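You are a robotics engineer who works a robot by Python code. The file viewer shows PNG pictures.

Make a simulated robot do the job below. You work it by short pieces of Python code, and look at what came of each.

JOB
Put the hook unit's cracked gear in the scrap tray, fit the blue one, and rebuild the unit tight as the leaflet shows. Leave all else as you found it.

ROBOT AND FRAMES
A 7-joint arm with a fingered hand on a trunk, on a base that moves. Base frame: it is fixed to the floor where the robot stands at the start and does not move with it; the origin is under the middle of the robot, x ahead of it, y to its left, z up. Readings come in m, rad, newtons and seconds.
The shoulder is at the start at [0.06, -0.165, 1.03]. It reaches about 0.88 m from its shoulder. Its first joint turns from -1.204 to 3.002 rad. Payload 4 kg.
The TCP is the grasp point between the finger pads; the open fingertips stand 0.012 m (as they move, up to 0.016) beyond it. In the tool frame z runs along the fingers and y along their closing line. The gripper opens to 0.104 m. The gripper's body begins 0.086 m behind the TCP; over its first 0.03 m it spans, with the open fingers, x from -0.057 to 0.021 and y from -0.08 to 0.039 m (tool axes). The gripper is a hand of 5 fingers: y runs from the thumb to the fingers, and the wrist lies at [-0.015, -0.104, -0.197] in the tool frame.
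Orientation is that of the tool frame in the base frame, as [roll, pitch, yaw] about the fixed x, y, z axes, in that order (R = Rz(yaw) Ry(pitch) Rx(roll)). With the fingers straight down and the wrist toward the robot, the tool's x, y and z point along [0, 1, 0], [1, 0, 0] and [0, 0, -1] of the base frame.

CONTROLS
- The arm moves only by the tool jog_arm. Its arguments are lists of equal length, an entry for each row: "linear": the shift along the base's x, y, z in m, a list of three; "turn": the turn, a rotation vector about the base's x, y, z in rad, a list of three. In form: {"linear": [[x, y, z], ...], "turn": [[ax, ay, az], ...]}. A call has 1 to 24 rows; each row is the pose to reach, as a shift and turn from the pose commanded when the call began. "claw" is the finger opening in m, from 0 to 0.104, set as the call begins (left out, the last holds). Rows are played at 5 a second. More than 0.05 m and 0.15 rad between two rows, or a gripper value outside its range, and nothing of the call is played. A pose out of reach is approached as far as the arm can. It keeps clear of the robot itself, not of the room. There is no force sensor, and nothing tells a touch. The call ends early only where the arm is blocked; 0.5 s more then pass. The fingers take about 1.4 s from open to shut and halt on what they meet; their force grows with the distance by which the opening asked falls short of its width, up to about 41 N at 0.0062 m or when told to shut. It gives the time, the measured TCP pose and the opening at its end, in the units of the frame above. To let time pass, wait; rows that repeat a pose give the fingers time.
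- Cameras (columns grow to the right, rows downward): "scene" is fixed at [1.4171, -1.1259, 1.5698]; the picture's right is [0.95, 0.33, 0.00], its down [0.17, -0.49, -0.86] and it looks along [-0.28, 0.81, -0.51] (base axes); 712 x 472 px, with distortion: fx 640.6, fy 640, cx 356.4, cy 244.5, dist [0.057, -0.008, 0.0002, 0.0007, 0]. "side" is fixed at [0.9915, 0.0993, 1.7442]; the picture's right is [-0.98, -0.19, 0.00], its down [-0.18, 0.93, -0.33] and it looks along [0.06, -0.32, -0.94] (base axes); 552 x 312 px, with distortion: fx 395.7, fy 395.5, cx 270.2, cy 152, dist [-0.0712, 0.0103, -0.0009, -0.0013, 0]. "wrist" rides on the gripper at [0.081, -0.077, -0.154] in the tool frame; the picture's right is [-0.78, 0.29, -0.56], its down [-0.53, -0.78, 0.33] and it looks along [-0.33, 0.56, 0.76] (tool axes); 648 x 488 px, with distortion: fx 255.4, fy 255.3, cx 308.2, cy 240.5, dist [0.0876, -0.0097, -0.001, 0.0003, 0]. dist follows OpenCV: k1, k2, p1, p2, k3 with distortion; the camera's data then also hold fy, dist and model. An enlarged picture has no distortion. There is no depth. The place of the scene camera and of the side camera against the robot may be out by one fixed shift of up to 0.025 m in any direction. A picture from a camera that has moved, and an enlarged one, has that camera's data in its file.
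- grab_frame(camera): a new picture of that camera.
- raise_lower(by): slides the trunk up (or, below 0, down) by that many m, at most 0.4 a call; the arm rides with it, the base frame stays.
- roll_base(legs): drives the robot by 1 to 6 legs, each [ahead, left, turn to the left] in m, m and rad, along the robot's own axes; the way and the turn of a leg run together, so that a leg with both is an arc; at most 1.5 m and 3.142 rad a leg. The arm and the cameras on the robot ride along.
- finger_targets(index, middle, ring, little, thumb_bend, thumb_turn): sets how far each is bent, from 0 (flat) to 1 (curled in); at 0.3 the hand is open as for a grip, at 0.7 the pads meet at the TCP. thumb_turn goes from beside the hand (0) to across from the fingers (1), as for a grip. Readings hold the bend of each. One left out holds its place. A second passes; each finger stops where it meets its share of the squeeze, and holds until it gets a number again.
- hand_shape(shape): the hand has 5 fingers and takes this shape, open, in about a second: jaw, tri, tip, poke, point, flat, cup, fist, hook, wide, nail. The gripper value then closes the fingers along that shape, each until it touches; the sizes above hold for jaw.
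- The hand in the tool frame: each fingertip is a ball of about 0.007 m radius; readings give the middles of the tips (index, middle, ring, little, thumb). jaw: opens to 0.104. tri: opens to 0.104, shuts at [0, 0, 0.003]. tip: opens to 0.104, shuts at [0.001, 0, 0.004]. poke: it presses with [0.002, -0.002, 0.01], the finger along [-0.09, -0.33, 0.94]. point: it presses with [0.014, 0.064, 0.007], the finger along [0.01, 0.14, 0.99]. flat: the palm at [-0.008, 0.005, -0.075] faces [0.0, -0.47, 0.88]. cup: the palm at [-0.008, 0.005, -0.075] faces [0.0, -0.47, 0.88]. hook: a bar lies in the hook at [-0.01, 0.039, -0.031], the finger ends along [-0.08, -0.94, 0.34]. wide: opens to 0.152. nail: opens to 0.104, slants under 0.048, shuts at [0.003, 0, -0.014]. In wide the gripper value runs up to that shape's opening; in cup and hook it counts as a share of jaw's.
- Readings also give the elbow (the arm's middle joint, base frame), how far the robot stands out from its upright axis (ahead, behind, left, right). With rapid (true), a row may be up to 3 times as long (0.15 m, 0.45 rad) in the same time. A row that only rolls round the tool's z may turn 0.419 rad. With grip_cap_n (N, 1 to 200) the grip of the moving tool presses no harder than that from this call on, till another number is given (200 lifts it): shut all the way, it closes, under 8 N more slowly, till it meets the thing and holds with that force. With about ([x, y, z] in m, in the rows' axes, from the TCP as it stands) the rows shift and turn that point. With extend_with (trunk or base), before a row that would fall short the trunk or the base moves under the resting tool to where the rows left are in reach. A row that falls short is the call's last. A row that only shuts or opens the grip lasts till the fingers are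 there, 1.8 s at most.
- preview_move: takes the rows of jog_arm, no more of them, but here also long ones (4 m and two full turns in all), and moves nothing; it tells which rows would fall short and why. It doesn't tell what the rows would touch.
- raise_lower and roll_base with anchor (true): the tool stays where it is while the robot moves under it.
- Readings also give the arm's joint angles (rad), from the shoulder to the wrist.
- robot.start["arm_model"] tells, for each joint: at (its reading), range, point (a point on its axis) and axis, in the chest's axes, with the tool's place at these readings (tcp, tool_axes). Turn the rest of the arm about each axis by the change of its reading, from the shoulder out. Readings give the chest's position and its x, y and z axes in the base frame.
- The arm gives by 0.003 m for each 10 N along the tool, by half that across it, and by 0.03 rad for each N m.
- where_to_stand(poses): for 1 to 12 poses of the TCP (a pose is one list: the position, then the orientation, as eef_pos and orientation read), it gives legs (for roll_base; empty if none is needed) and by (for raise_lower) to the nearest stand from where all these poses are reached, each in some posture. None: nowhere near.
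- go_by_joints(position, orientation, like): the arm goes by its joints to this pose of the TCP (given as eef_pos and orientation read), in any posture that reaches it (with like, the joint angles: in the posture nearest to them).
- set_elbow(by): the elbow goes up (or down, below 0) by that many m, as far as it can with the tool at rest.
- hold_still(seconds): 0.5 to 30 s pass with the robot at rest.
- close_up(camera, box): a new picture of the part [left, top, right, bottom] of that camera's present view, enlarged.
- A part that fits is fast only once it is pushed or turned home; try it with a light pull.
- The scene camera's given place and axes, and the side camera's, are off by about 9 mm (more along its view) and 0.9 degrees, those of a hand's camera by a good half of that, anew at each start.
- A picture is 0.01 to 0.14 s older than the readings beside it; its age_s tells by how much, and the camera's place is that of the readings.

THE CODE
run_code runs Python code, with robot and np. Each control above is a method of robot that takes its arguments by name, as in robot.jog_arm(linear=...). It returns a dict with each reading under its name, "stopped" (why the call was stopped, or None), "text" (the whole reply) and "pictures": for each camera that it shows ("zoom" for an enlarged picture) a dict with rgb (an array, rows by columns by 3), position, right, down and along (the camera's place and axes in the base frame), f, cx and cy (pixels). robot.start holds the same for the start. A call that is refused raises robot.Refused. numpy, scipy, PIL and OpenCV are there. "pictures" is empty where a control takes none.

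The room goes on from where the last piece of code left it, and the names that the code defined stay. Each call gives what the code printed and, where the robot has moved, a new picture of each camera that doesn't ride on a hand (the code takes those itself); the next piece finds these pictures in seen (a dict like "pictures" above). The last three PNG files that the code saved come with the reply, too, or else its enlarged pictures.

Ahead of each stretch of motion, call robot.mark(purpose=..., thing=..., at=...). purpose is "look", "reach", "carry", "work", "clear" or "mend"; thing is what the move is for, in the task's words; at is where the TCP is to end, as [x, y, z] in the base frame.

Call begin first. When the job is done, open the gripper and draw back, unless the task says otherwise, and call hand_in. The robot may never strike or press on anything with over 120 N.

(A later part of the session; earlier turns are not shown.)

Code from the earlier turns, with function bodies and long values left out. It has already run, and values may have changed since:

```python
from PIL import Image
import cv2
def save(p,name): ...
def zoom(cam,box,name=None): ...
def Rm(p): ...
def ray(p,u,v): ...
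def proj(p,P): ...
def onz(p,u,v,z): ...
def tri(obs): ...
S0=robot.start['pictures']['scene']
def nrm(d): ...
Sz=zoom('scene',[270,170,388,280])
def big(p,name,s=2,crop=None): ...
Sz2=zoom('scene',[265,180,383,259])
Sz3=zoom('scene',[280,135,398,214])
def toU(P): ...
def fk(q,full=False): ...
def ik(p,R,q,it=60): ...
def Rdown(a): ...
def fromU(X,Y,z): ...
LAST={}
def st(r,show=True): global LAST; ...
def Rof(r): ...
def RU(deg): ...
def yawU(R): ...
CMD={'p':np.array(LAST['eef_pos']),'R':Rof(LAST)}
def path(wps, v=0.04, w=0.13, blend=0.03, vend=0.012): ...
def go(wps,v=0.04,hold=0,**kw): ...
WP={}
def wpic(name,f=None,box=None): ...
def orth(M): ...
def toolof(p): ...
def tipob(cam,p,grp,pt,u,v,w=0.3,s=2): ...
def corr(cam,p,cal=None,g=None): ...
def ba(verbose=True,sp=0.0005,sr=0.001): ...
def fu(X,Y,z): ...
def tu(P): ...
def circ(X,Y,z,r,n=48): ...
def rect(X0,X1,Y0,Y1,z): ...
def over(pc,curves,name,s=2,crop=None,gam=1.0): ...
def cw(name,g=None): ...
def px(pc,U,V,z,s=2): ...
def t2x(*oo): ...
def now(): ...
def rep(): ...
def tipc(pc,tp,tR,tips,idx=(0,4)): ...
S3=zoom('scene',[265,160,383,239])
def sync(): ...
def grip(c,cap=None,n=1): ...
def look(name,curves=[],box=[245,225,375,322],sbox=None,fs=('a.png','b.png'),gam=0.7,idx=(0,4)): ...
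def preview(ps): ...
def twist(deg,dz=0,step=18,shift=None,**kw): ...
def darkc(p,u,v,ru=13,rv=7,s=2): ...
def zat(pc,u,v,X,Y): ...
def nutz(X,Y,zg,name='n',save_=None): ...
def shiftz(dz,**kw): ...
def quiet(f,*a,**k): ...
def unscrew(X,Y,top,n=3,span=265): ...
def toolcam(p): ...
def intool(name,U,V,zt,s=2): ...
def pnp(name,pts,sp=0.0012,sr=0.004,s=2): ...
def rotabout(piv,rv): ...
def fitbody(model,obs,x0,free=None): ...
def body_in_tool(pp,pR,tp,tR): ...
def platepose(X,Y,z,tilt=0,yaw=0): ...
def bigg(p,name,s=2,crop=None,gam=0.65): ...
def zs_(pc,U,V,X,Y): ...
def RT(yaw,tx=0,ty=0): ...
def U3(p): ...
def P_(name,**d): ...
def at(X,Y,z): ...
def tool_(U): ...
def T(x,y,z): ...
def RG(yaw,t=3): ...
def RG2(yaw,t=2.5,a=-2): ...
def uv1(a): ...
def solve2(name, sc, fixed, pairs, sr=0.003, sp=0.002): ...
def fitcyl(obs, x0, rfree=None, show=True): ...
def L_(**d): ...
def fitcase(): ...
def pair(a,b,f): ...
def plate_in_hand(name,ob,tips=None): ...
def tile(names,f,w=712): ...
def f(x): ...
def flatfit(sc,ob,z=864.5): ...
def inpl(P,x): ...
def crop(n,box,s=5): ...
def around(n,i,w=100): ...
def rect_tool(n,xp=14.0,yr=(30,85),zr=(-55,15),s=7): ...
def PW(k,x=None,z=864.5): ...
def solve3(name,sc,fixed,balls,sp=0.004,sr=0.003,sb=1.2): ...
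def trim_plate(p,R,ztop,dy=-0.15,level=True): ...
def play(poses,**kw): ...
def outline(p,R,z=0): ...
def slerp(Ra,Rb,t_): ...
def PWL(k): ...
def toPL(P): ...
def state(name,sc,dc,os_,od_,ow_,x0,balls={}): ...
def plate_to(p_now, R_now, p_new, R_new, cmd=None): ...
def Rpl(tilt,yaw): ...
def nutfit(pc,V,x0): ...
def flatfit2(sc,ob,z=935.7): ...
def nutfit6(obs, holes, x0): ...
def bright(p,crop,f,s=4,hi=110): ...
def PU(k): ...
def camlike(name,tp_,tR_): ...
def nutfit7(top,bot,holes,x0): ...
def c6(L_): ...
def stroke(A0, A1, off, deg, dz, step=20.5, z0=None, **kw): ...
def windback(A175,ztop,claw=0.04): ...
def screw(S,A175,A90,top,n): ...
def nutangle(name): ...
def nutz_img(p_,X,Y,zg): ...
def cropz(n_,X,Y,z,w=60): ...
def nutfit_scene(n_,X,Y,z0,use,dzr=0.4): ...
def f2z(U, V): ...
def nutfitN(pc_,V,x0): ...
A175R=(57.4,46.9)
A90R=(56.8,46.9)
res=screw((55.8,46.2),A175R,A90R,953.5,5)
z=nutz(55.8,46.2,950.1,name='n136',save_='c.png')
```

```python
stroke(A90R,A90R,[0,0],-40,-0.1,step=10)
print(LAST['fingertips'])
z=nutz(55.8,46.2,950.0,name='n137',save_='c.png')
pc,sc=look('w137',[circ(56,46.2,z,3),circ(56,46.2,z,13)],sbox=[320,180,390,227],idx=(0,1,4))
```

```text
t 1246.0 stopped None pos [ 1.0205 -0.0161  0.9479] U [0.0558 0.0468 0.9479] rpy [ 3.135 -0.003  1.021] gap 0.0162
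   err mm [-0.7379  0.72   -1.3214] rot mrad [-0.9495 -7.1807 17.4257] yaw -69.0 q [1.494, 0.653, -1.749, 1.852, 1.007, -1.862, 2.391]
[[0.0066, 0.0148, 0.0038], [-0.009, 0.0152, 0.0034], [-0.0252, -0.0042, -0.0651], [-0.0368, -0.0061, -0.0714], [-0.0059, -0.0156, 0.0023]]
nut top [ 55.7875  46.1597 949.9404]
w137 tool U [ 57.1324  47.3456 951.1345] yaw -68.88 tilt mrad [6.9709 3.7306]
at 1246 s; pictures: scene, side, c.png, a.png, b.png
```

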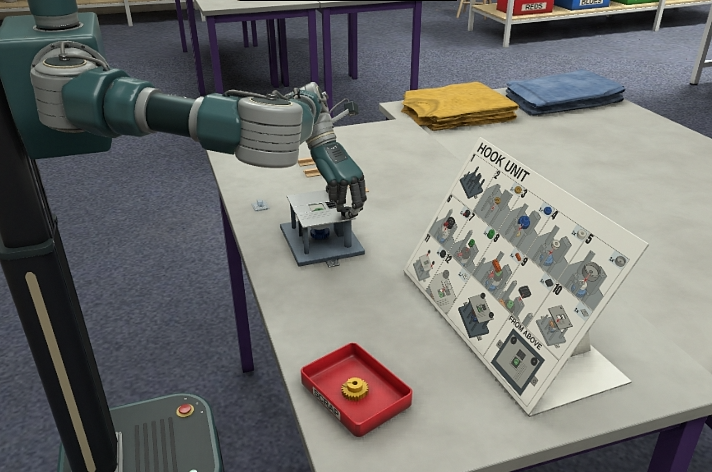

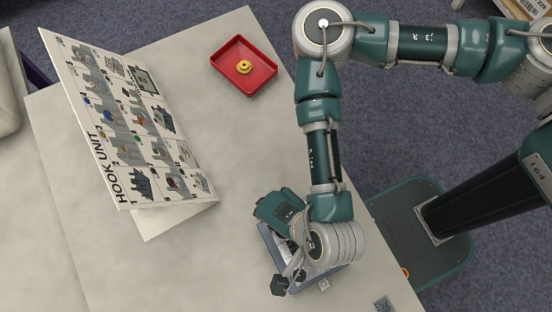

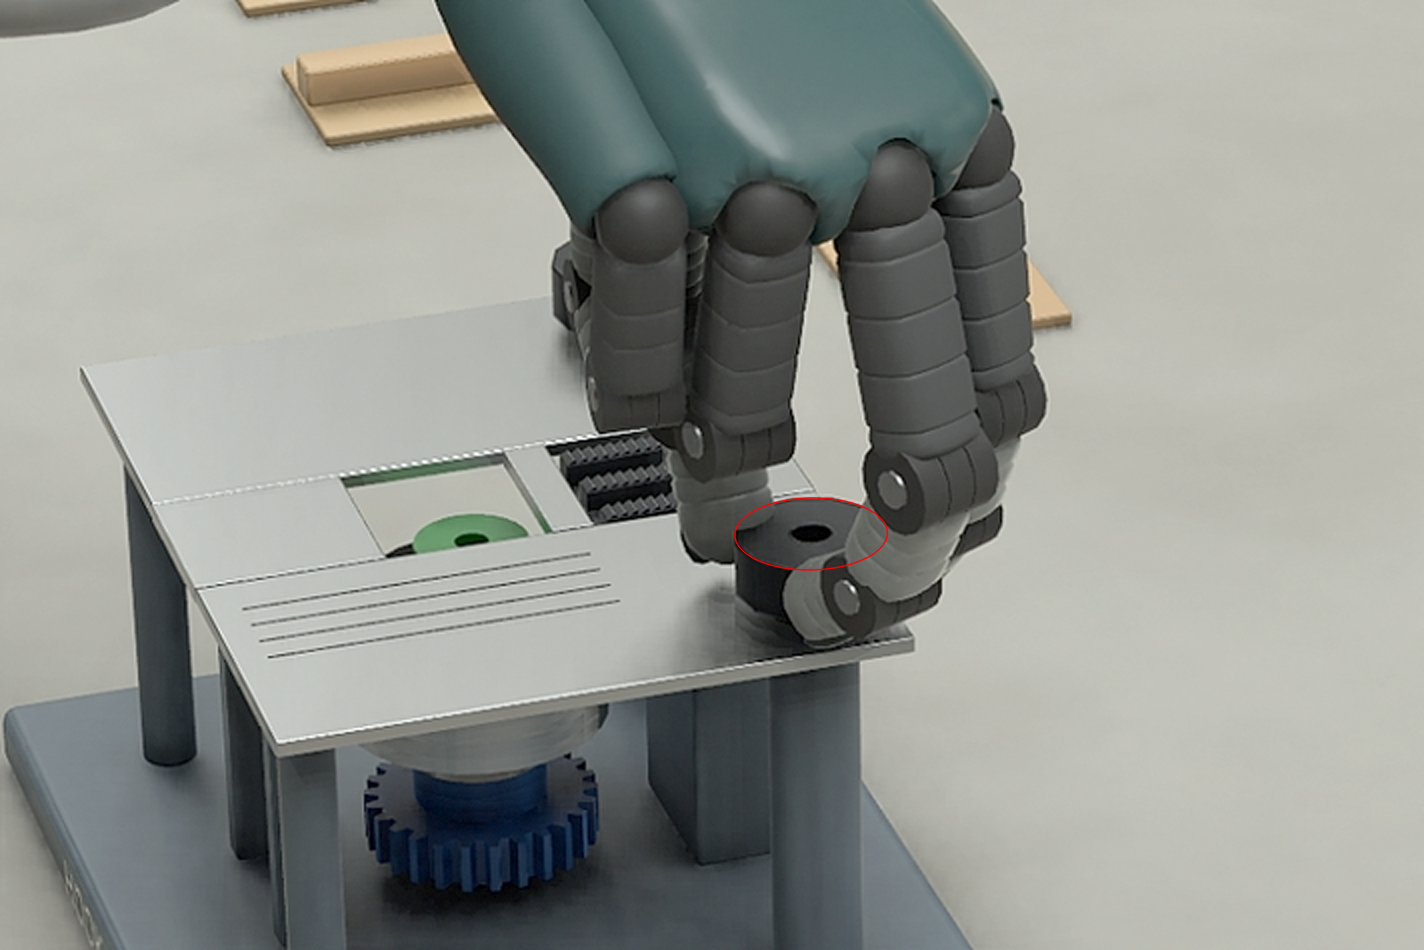

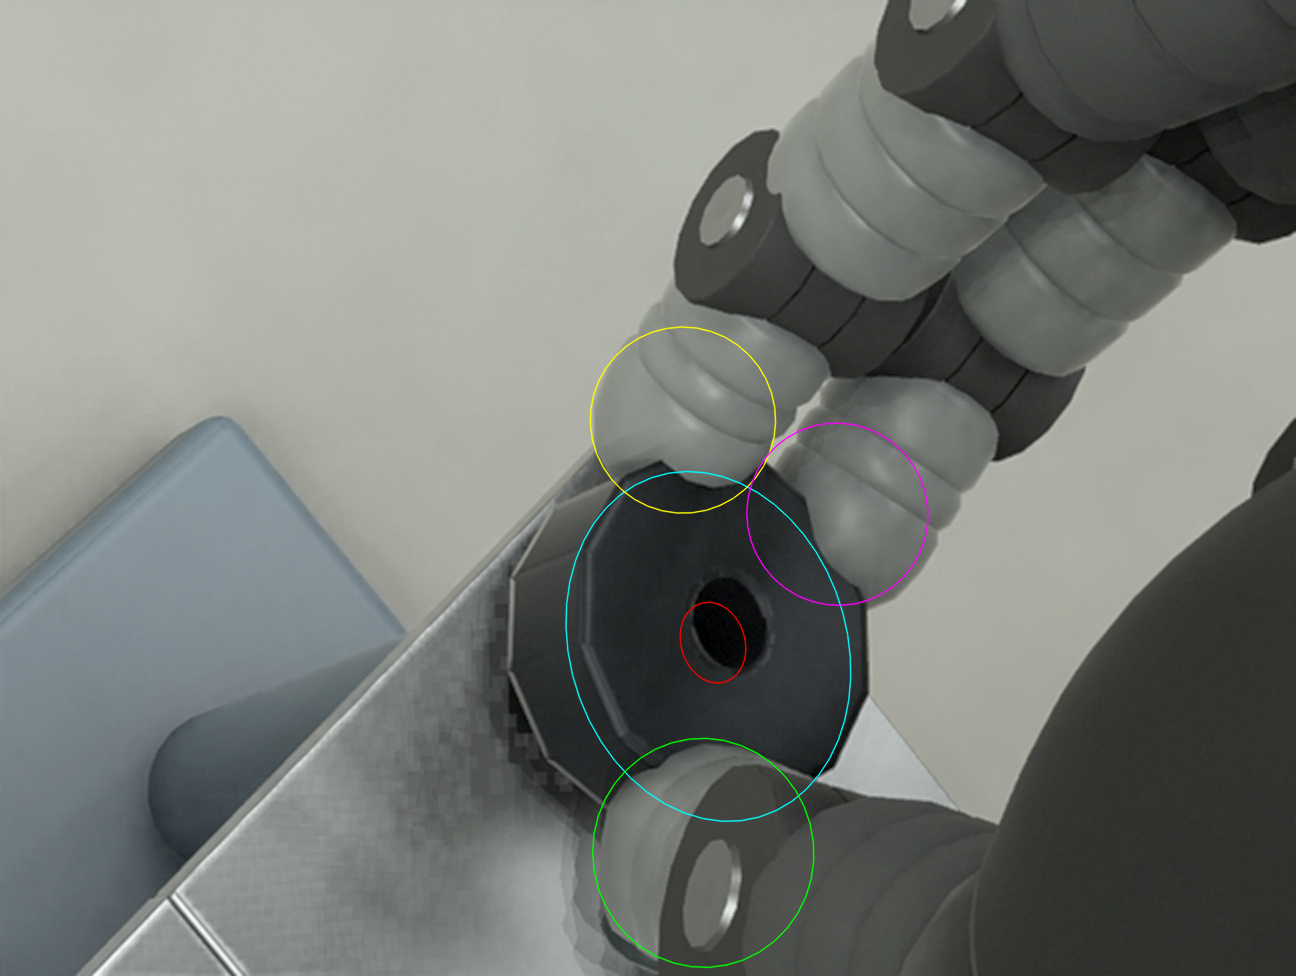

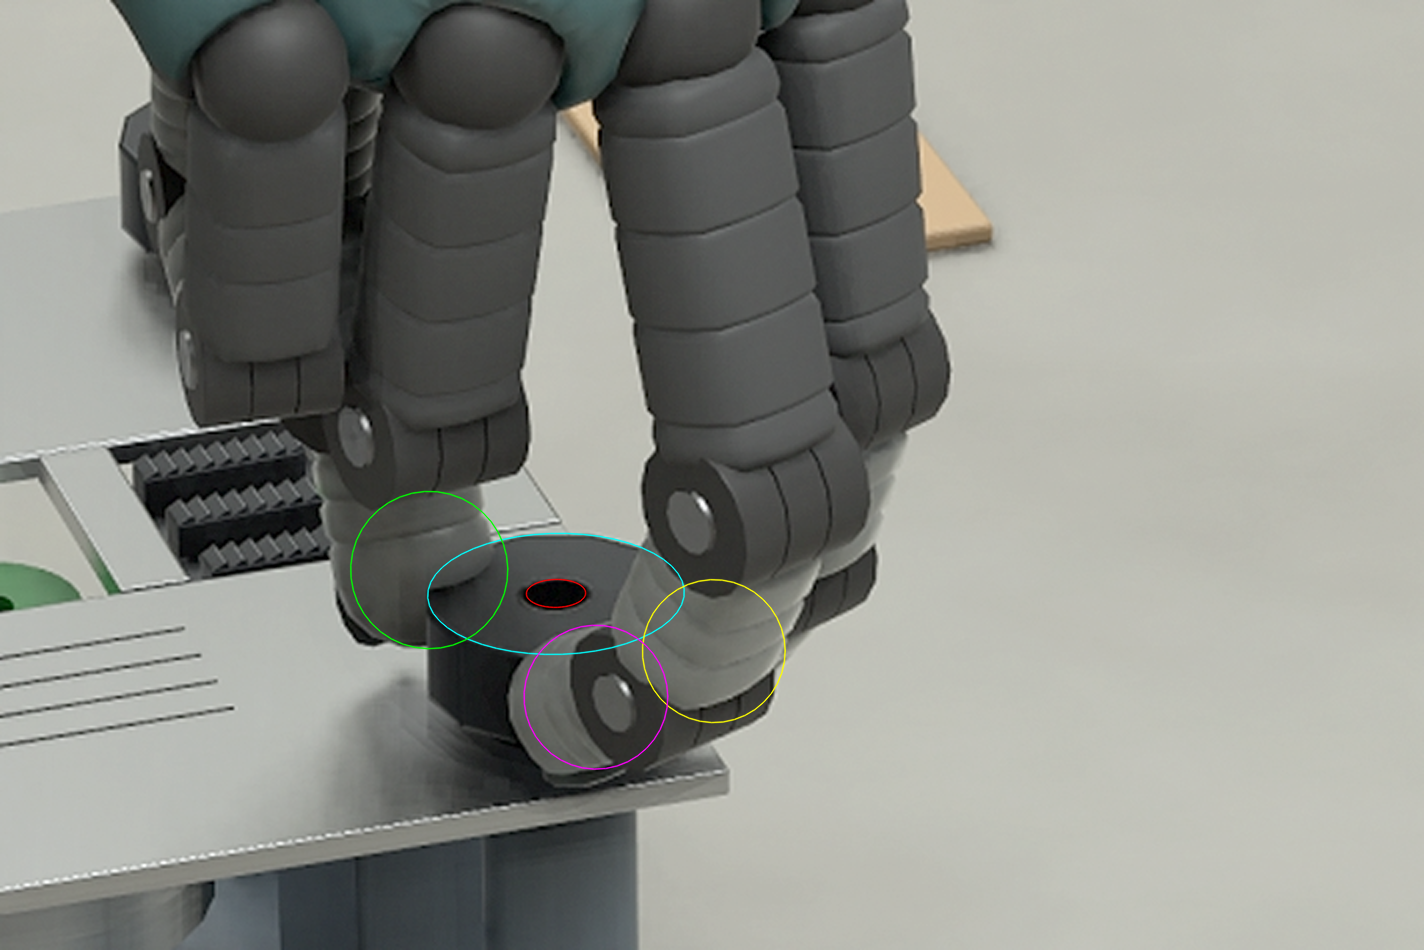

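```python
robot.mark(purpose='clear',thing='right thumb nut',at=[float(a) for a in CMD['p']])
grip(0.04)
z=nutz(55.8,46.2,950.0,name='n138')
pc,sc=look('w138',[circ(56,46.2,z,3),circ(56,46.2,z,13)],sbox=[320,180,390,227],idx=())
s=zoom('scene',[231,185,291,225]);WP['win_s']=s;scw=corr('s',s)
def rect(X0,X1,Y0,Y1,z): return np.array([fu(X0,Y0,z),fu(X1,Y0,z),fu(X1,Y1,z),fu(X0,Y1,z),fu(X0,Y0,z)])
over(scw,[rect(-214.5,-174.5,-110,-74,855),rect(-203.5,-185.5,-97,-87,868)],'c.png',gam=0.9)
```

```text
t 1247.6 stopped None pos [ 1.0212 -0.0156  0.9496] U [0.0558 0.0476 0.9496] rpy [3.137 0.002 1.004] gap 0.0398
   err mm [-0.0379  1.22    0.3786] rot mrad [-4.1538 -2.7997  0.4403] yaw -70.0 q [1.492, 0.649, -1.742, 1.841, 1.018, -1.873, 2.398]
   tips [  8.8  27.1   3.7  -9.4  27.1   4.3 -25.4  -6.7 -57.7 -35.8  -7.8 -64.2   0.4 -29.1   3.2]
nut top [ 55.8129  46.2415 950.1204]
w138 tool U [ 56.6218  47.7865 949.701 ] yaw -69.91 tilt mrad [3.6947 1.4543]
at 1248 s; pictures: scene, side, a.png, b.png, c.png
```

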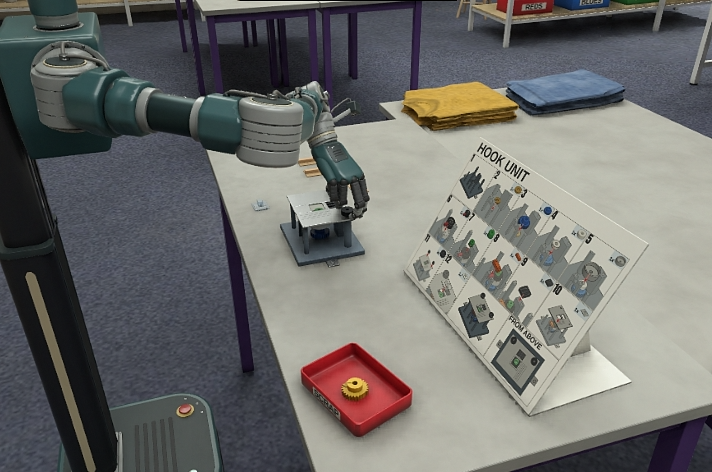

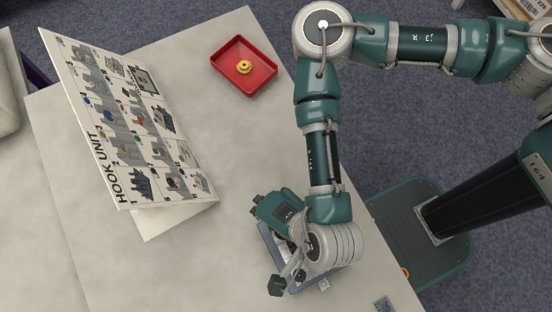

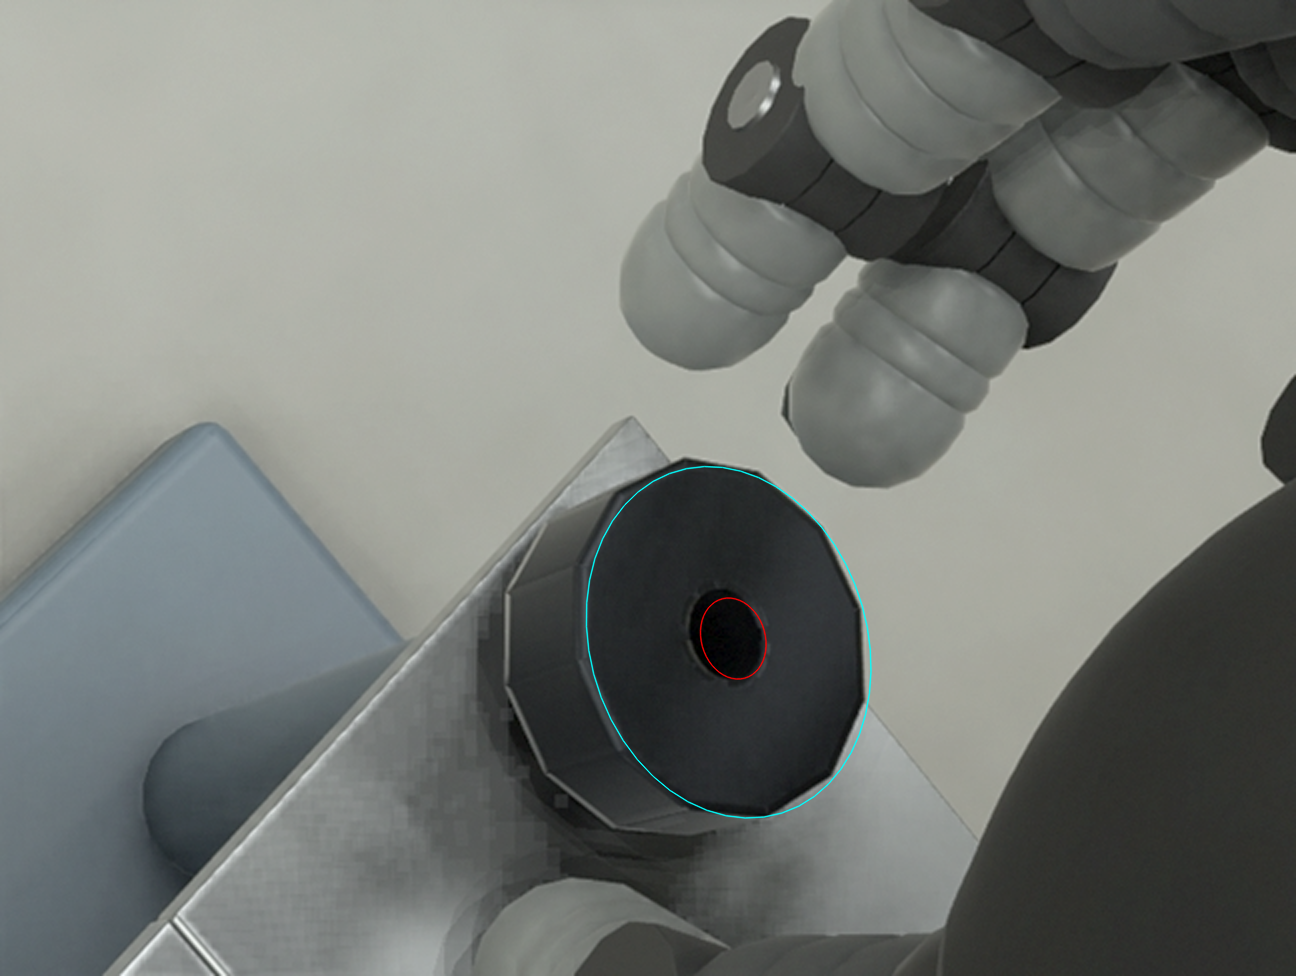

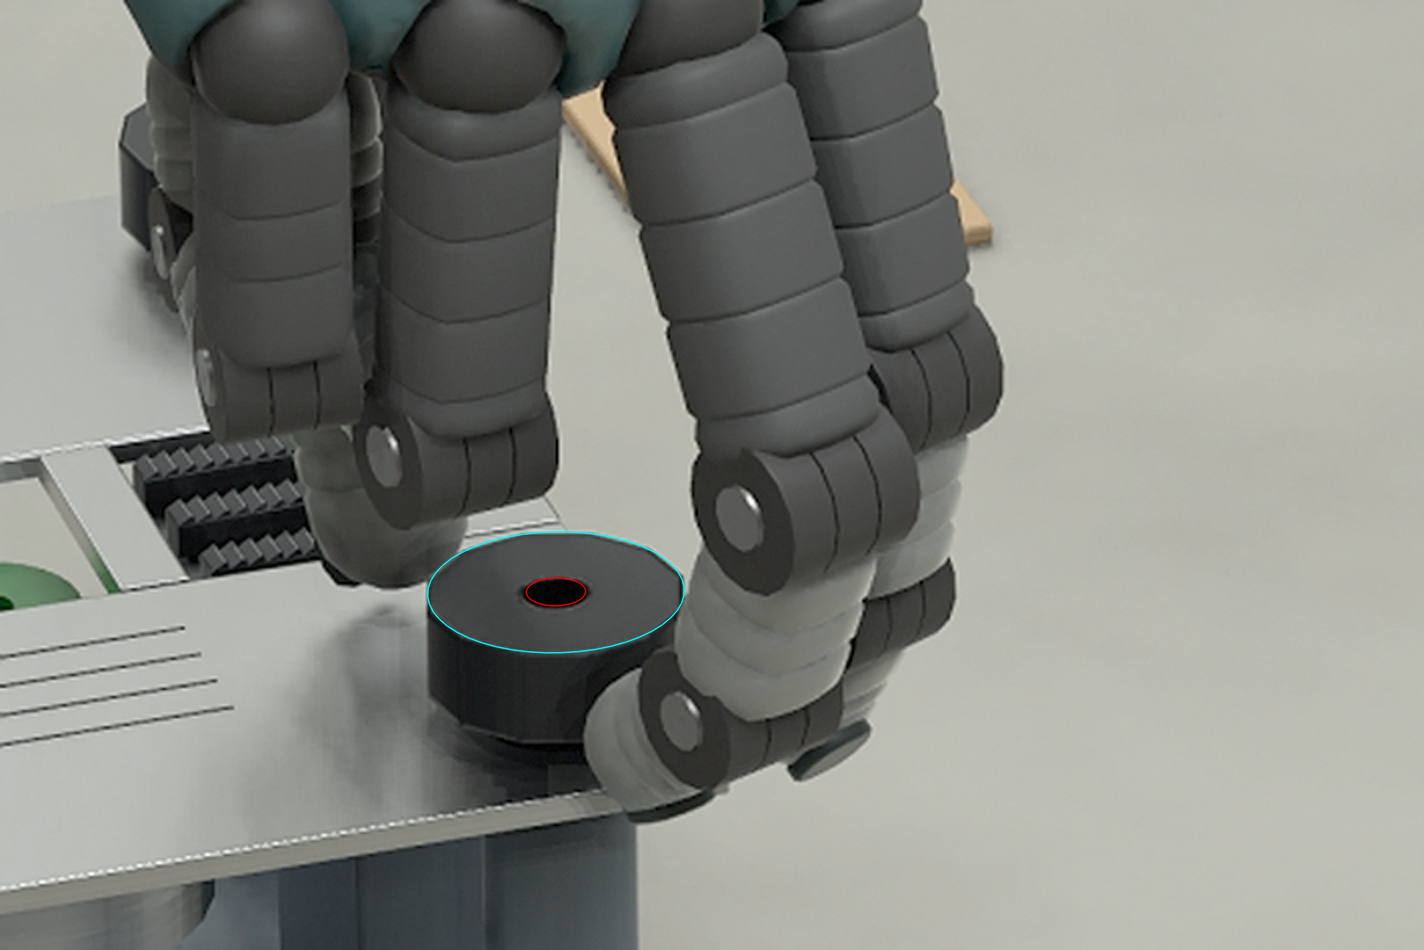

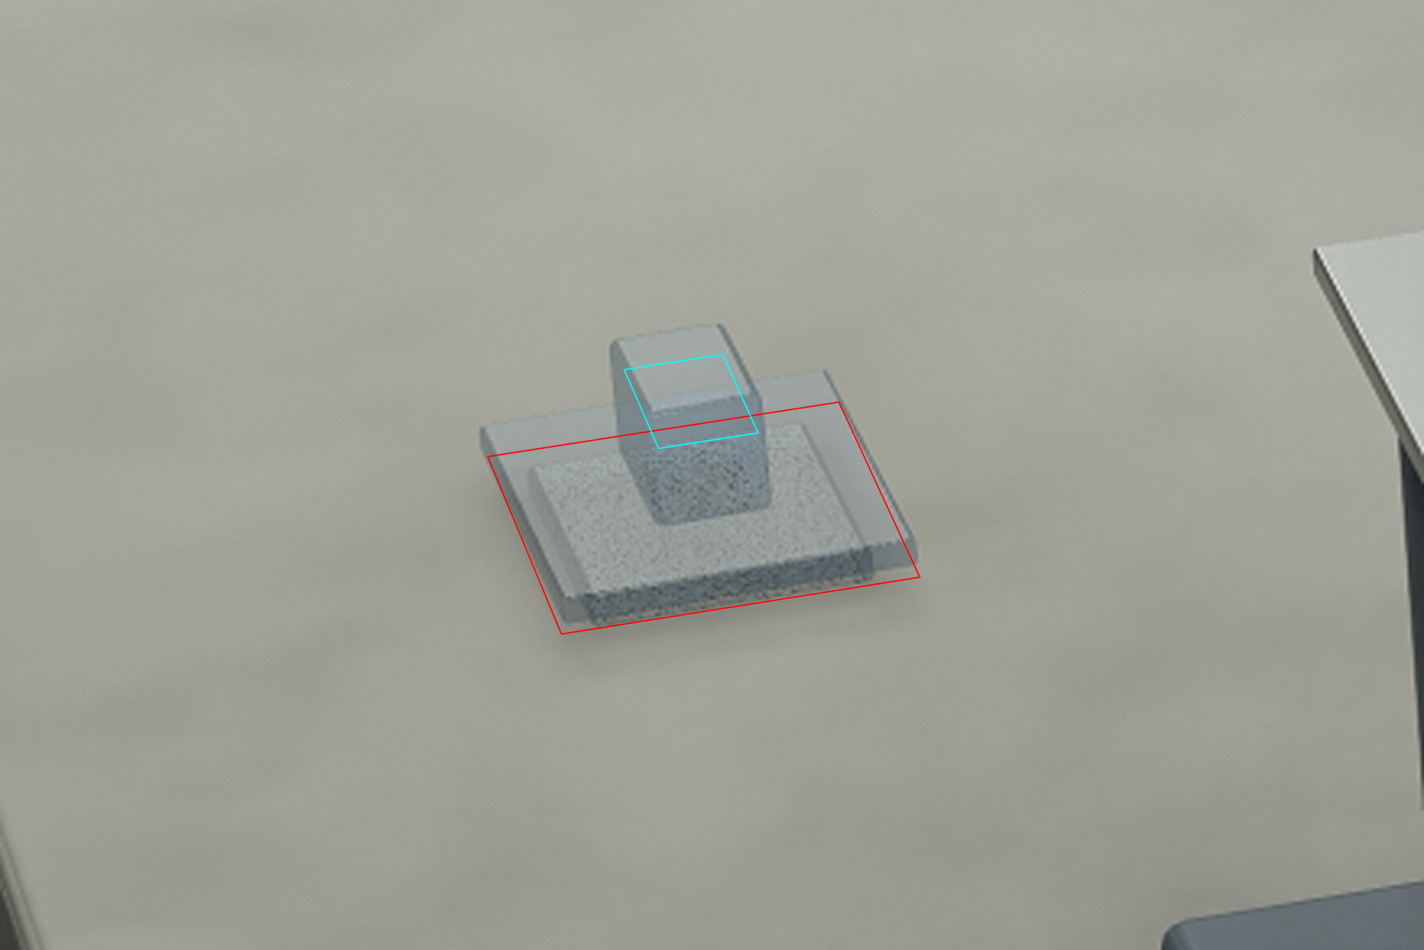

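```python
print(S0['rgb'].shape,S0['f'],S0['cx'],S0['cy'])
print([k for k in WP.keys()][:60])
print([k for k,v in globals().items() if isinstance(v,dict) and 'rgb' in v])
def nz(s,X,Y,zg):
    sc_=corr('s',s);u,v=proj(sc_,fu(X,Y,zg))[0];a=darkc(s,u*2+.5,v*2+.5);return zat(sc_,*a,X,Y)+[0,0,0.17]
print(nz(S0,55.8,46.2,950),nz(S0,-56.2,46.2,950))
def warpto(s,ref):
    a=corr('s',s);b=corr('s',ref)
    Ka=np.array([[a['f'],0,a['cx']],[0,a['f'],a['cy']],[0,0,1]]);Kb=np.array([[b['f'],0,b['cx']],[0,b['f'],b['cy']],[0,0,1]])
    Ra=np.array([a['right'],a['down'],a['along']]);Rb=np.array([b['right'],b['down'],b['along']])
    H=Kb@Rb@Ra.T@np.linalg.inv(Ka)
    return cv2.warpPerspective(s['rgb'],H,(ref['rgb'].shape[1],ref['rgb'].shape[0]),flags=cv2.INTER_CUBIC)
A_=warpto(S0,WP['w138s']);B_=WP['w138s']['rgb']
im=np.hstack([A_[240:400,190:370],B_[240:400,190:370]]);im=(255*(im/255.)**0.55).astype(np.uint8)
Image.fromarray(cv2.resize(im,None,fx=4,fy=4,interpolation=cv2.INTER_CUBIC)).save('a.png')
```

```text
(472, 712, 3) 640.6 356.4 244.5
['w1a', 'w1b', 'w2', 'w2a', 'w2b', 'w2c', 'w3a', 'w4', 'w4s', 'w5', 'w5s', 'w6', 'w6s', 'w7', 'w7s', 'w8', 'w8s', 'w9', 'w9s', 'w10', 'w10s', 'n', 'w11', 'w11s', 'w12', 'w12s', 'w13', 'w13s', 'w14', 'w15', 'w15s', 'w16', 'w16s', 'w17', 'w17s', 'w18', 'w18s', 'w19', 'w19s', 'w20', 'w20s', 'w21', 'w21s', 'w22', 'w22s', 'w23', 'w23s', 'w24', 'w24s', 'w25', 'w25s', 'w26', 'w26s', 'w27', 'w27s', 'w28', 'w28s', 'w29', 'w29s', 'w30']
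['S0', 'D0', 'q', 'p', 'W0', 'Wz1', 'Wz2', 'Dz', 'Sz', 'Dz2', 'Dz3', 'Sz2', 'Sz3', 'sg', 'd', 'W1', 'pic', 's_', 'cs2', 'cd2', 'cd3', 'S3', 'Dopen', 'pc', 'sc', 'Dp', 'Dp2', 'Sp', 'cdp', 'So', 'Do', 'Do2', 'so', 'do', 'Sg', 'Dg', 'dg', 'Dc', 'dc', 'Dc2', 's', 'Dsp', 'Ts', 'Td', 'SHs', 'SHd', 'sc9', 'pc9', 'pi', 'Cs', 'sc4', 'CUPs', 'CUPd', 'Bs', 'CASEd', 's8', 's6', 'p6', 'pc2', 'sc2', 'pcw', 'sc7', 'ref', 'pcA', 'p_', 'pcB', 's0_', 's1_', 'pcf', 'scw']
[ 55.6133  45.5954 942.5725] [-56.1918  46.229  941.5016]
at 1248 s; pictures: a.png
```

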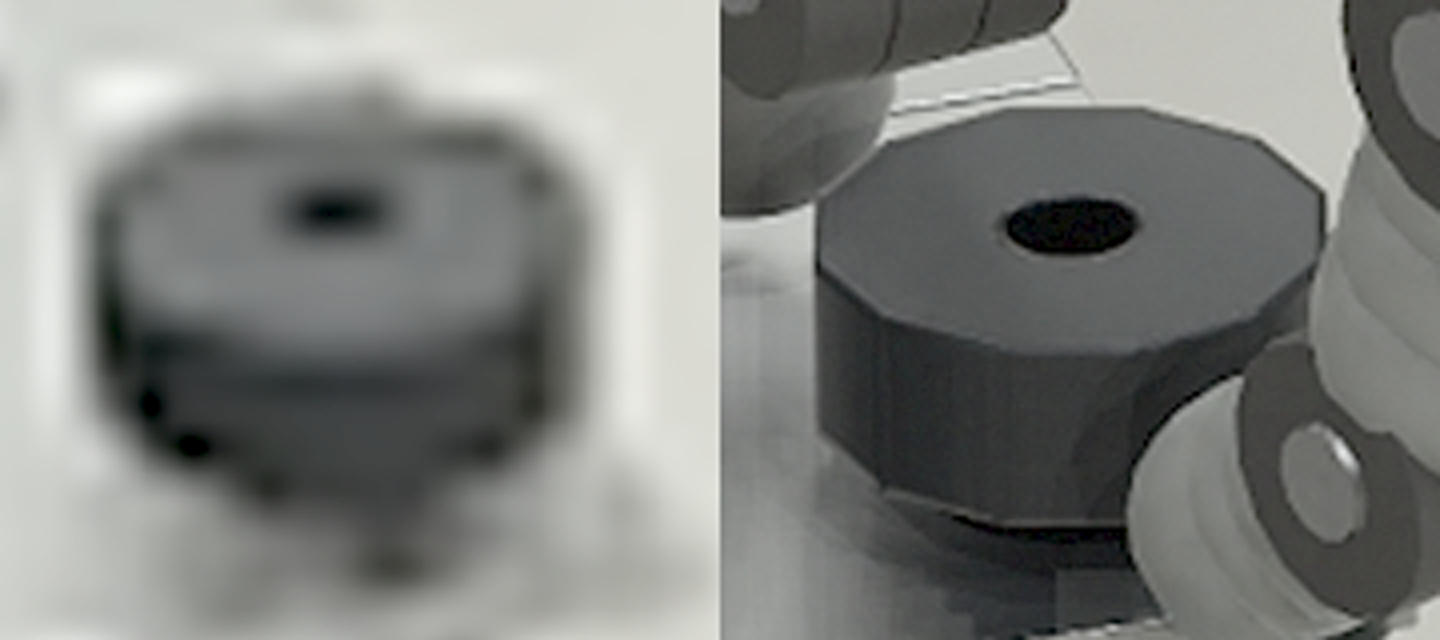

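```python
cands={'Sz':Sz,'Sz2':Sz2,'Sz3':Sz3,'S3':S3}
for k in ['w4s','w5s','w6s','w7s','w8s','w9s','w10s','w11s','w12s','w13s']: cands[k]=WP[k]
for k,s_ in cands.items():
    try:
        sc_=corr('s',s_);u,v=proj(sc_,fu(55.8,46.2,950))[0]
        print(k,round(s_['f']),round(u),round(v), nz(s_,55.8,46.2,950) if 20<u<690 and 20<v<450 else '')
    except Exception as e: print(k,e)
ims=[]
for s_ in [Sz,Sz2,WP['w4s'],WP['w138s']]:
    A_=warpto(s_,WP['w138s'])[240:400,190:370];ims.append((255*(A_/255.)**0.55).astype(np.uint8))
im=np.vstack([np.hstack(ims[:2]),np.hstack(ims[2:])])
Image.fromarray(cv2.resize(im,None,fx=3,fy=3,interpolation=cv2.INTER_CUBIC)).save('a.png')
```

```text
Sz 2762 434 169 [ 55.7716  46.1083 950.2125]
Sz2 3846 495 176 [ 55.8065  46.2211 950.181 ]
Sz3 3850 405 446 [ 55.7583  46.0653 949.9734]
S3 3850 495 296 [ 55.7526  46.0467 950.0322]
w4s 3846 543 266 [ 55.8224  46.2725 950.1112]
w5s 3850 879 314 
w6s 3846 878 266 
w7s 3854 453 392 [ 55.7609  46.0735 950.164 ]
w8s 3850 453 350 [ 55.7574  46.0624 950.0004]
w9s 3850 453 356 [ 55.7514  46.0427 950.004 ]
w10s 3850 447 356 [ 55.7453  46.023  950.0154]
w11s 3850 447 356 [ 55.7431  46.016  950.0087]
w12s 3850 447 356 [ 55.7463  46.0263 950.017 ]
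w13s 3850 675 284 [ 55.7448  46.0214 950.0324]
at 1248 s; pictures: a.png
```

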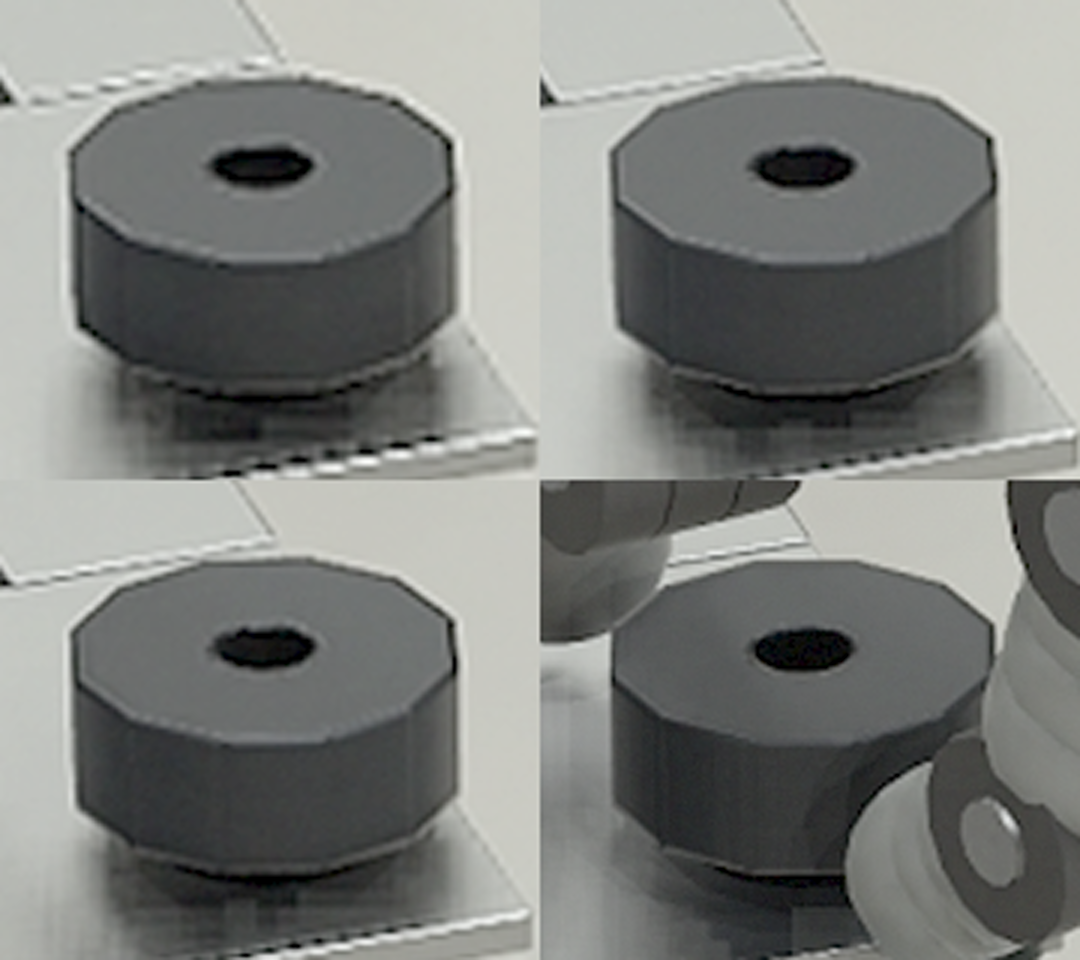

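```python
dz_=zoom('side',[352,278,412,312]);WP['win_d']=dz_;dcw=corr('d',dz_)
over(dcw,[rect(-214.5,-174.5,-110,-74,857),rect(-203.5,-185.5,-97,-87,871)],'a.png',gam=0.9)
for z_ in (856,857,858,859):
    print(z_,[np.round(px(scw,*a,z_)[:2],1) for a in [(483,425),(826,371),(916,538),(564,597)]])
for z_ in (869,871,873):
    print(z_,[np.round(px(scw,*a,z_)[:2],1) for a in [(614,340),(721,324),(759,394),(651,411)]])
print('plug bottom',[np.round(px(scw,*a,850.5)[:2],1) for a in [(597,625),(872,581)]])
```

```text
856 [array([-219.5, -109.4]), array([-219.7,  -74.1]), array([-180.8,  -72.9]), array([-180.1, -108.5])]
857 [array([-217.5, -109.7]), array([-217.7,  -74.5]), array([-178.9,  -73.2]), array([-178.2, -108.8])]
858 [array([-215.6, -109.9]), array([-215.8,  -74.8]), array([-177.1,  -73.6]), array([-176.3, -109.1])]
859 [array([-213.6, -110.2]), array([-213.8,  -75.1]), array([-175.2,  -73.9]), array([-174.5, -109.3])]
869 [array([-208.2,  -97. ]), array([-208.1,  -86.1]), array([-191.7,  -85.5]), array([-191.7,  -96.4])]
871 [array([-204.3,  -97.6]), array([-204.2,  -86.7]), array([-187.8,  -86.1]), array([-187.8,  -97. ])]
873 [array([-200.4,  -98.1]), array([-200.3,  -87.3]), array([-184. ,  -86.7]), array([-183.9,  -97.6])]
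plug bottom [array([-183.5, -105.1]), array([-183.6,  -77.3])]
at 1248 s; pictures: a.png
```

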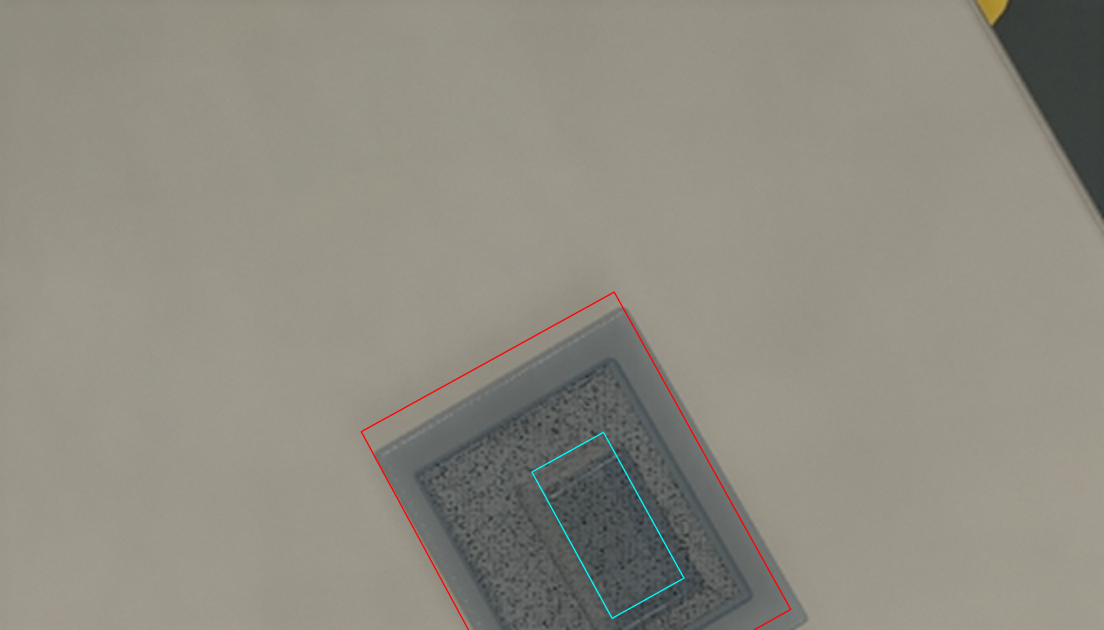

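```python
for a,b in [((916,538),(376,455)),((564,597),(624,308)),((483,425),(806,618)),((651,411),(621,457))]: print(t2x((scw,*a),(dcw,*b)))
u0=tu(CMD['p'])
wps=[(fu(u0[0],u0[1],975),CMD['R'].copy(),0.05),(fu(20,25,992),RU(-58)),(fu(-130,-58,985),RU(-15)),(fu(-197,-91.3,940),RU(1))]
ps=path(wps,v=0.045);print(len(ps))
for p,R in ps: print(np.round(tu(p),1),round(yawU(R),1))
preview(ps[:24]);
```

```text
(array([-177.4118,  -73.7812,  857.9203]), array([0.29, 0.29]))
(array([-176.385 , -109.449 ,  858.1396]), array([0.4, 0.4]))
(array([-215.8501, -110.3908,  858.0707]), array([0.51, 0.51]))
(array([-188.7928,  -97.1909,  870.622 ]), array([0.35, 0.35]))
13
[ 56.8  46.9 961.9] -70.0
[ 49.6  42.6 978.3] -67.7
[ 29.2  30.5 987.8] -61.0
[  5.6  17.  991.3] -53.9
[-18.9   3.5 990.2] -46.8
[-43.8 -10.3 989. ] -39.7
[-68.3 -23.9 987.9] -32.7
[-92.8 -37.4 986.7] -25.7
[-117.8  -51.2  985.6] -18.5
[-144.6  -65.3  975.2] -11.5
[-172.   -78.9  956.8] -5.0
[-189.3  -87.5  945.2] -0.8
[-197.   -91.3  940. ] 1.0
every row is in reach
fingertips at the last pose, as now bent (base frame): [[0.772, 0.125, 0.936], [0.784, 0.111, 0.936], [0.767, 0.077, 0.998], [0.773, 0.068, 1.004], [0.735, 0.084, 0.936]]
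at 1248 s; pictures: scene, side
```

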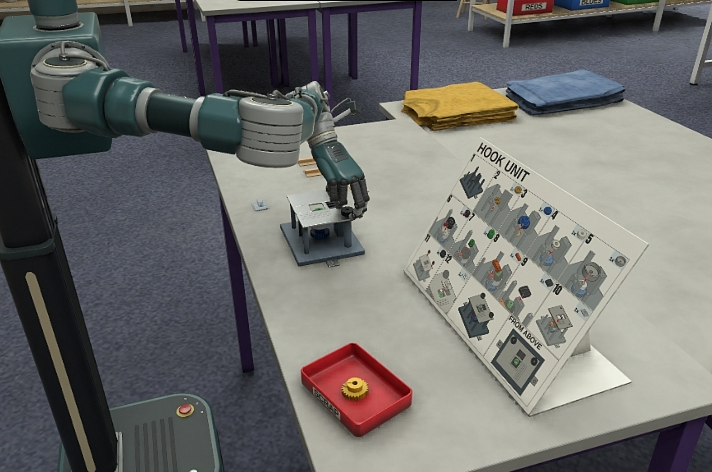

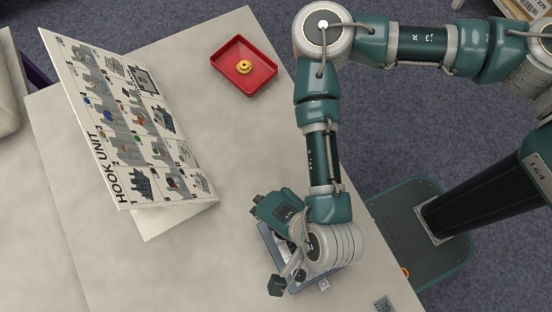

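```python
robot.mark(purpose='reach',thing='window',at=[float(a) for a in fu(-197,-91.3,872)])
play(ps)
r=robot.hand_shape(shape='tip');print(r['text'][:300])
go([(fu(-197,-91.3,886),RU(1))],v=0.03,claw=0.03)
pc,sc=look('w139',[rect(-216.3,-176.5,-110,-74,857.5),rect(-205.5,-188,-97.4,-86,870.5)],idx=(0,4))
print(LAST['fingertips'])
```

```text
t 1251.4 stopped None pos [0.757  0.099  0.9403] U [-0.1959 -0.0922  0.9403] rpy [3.139 0.001 2.242] gap 0.0398
   err mm [-0.0928 -1.4022  0.3   ] rot mrad [ 0.8304 -2.6519 -0.7468] yaw 1.0 q [1.573, 0.195, -1.911, 2.206, 0.785, -1.607, 2.082]
time: 1252.3
eef_pos: [0.757, 0.099, 0.9403]
orientation: [3.139, 0.001, 2.242]
finger_gap: 0.0992
shape: tip
bend: [0.3, 0.91, 0.95, 0.96, 0.33, 0.98]
fingertips: [[0.001, 0.059, 0.0019], [-0.0094, -0.0041, -0.0441], [-0.0256, -0.0064, -0.0551], [-0.037, -0.0078, -0.0608], [-0.0002, -0.0587, 0.0022
t 1253.7 stopped None pos [0.756  0.1002 0.8849] U [-0.1975 -0.0923  0.8849] rpy [3.139 0.001 2.242] gap 0.0317
   err mm [-1.0928 -0.2022 -1.1   ] rot mrad [ 0.8304 -2.6519 -0.7468] yaw 1.0 q [1.463, 0.173, -2.019, 2.128, 0.639, -1.559, 2.112]
w139 tool U [-197.0597  -91.1014  885.492 ] yaw 1.05 tilt mrad [1.2407 4.9546]
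[[0.0007, 0.0224, 0.0038], [-0.0087, -0.0039, -0.0471], [-0.0256, -0.0064, -0.0551], [-0.0353, -0.0079, -0.0621], [-0.0009, -0.0228, 0.003]]
at 1254 s; pictures: scene, side, a.png, b.png
```

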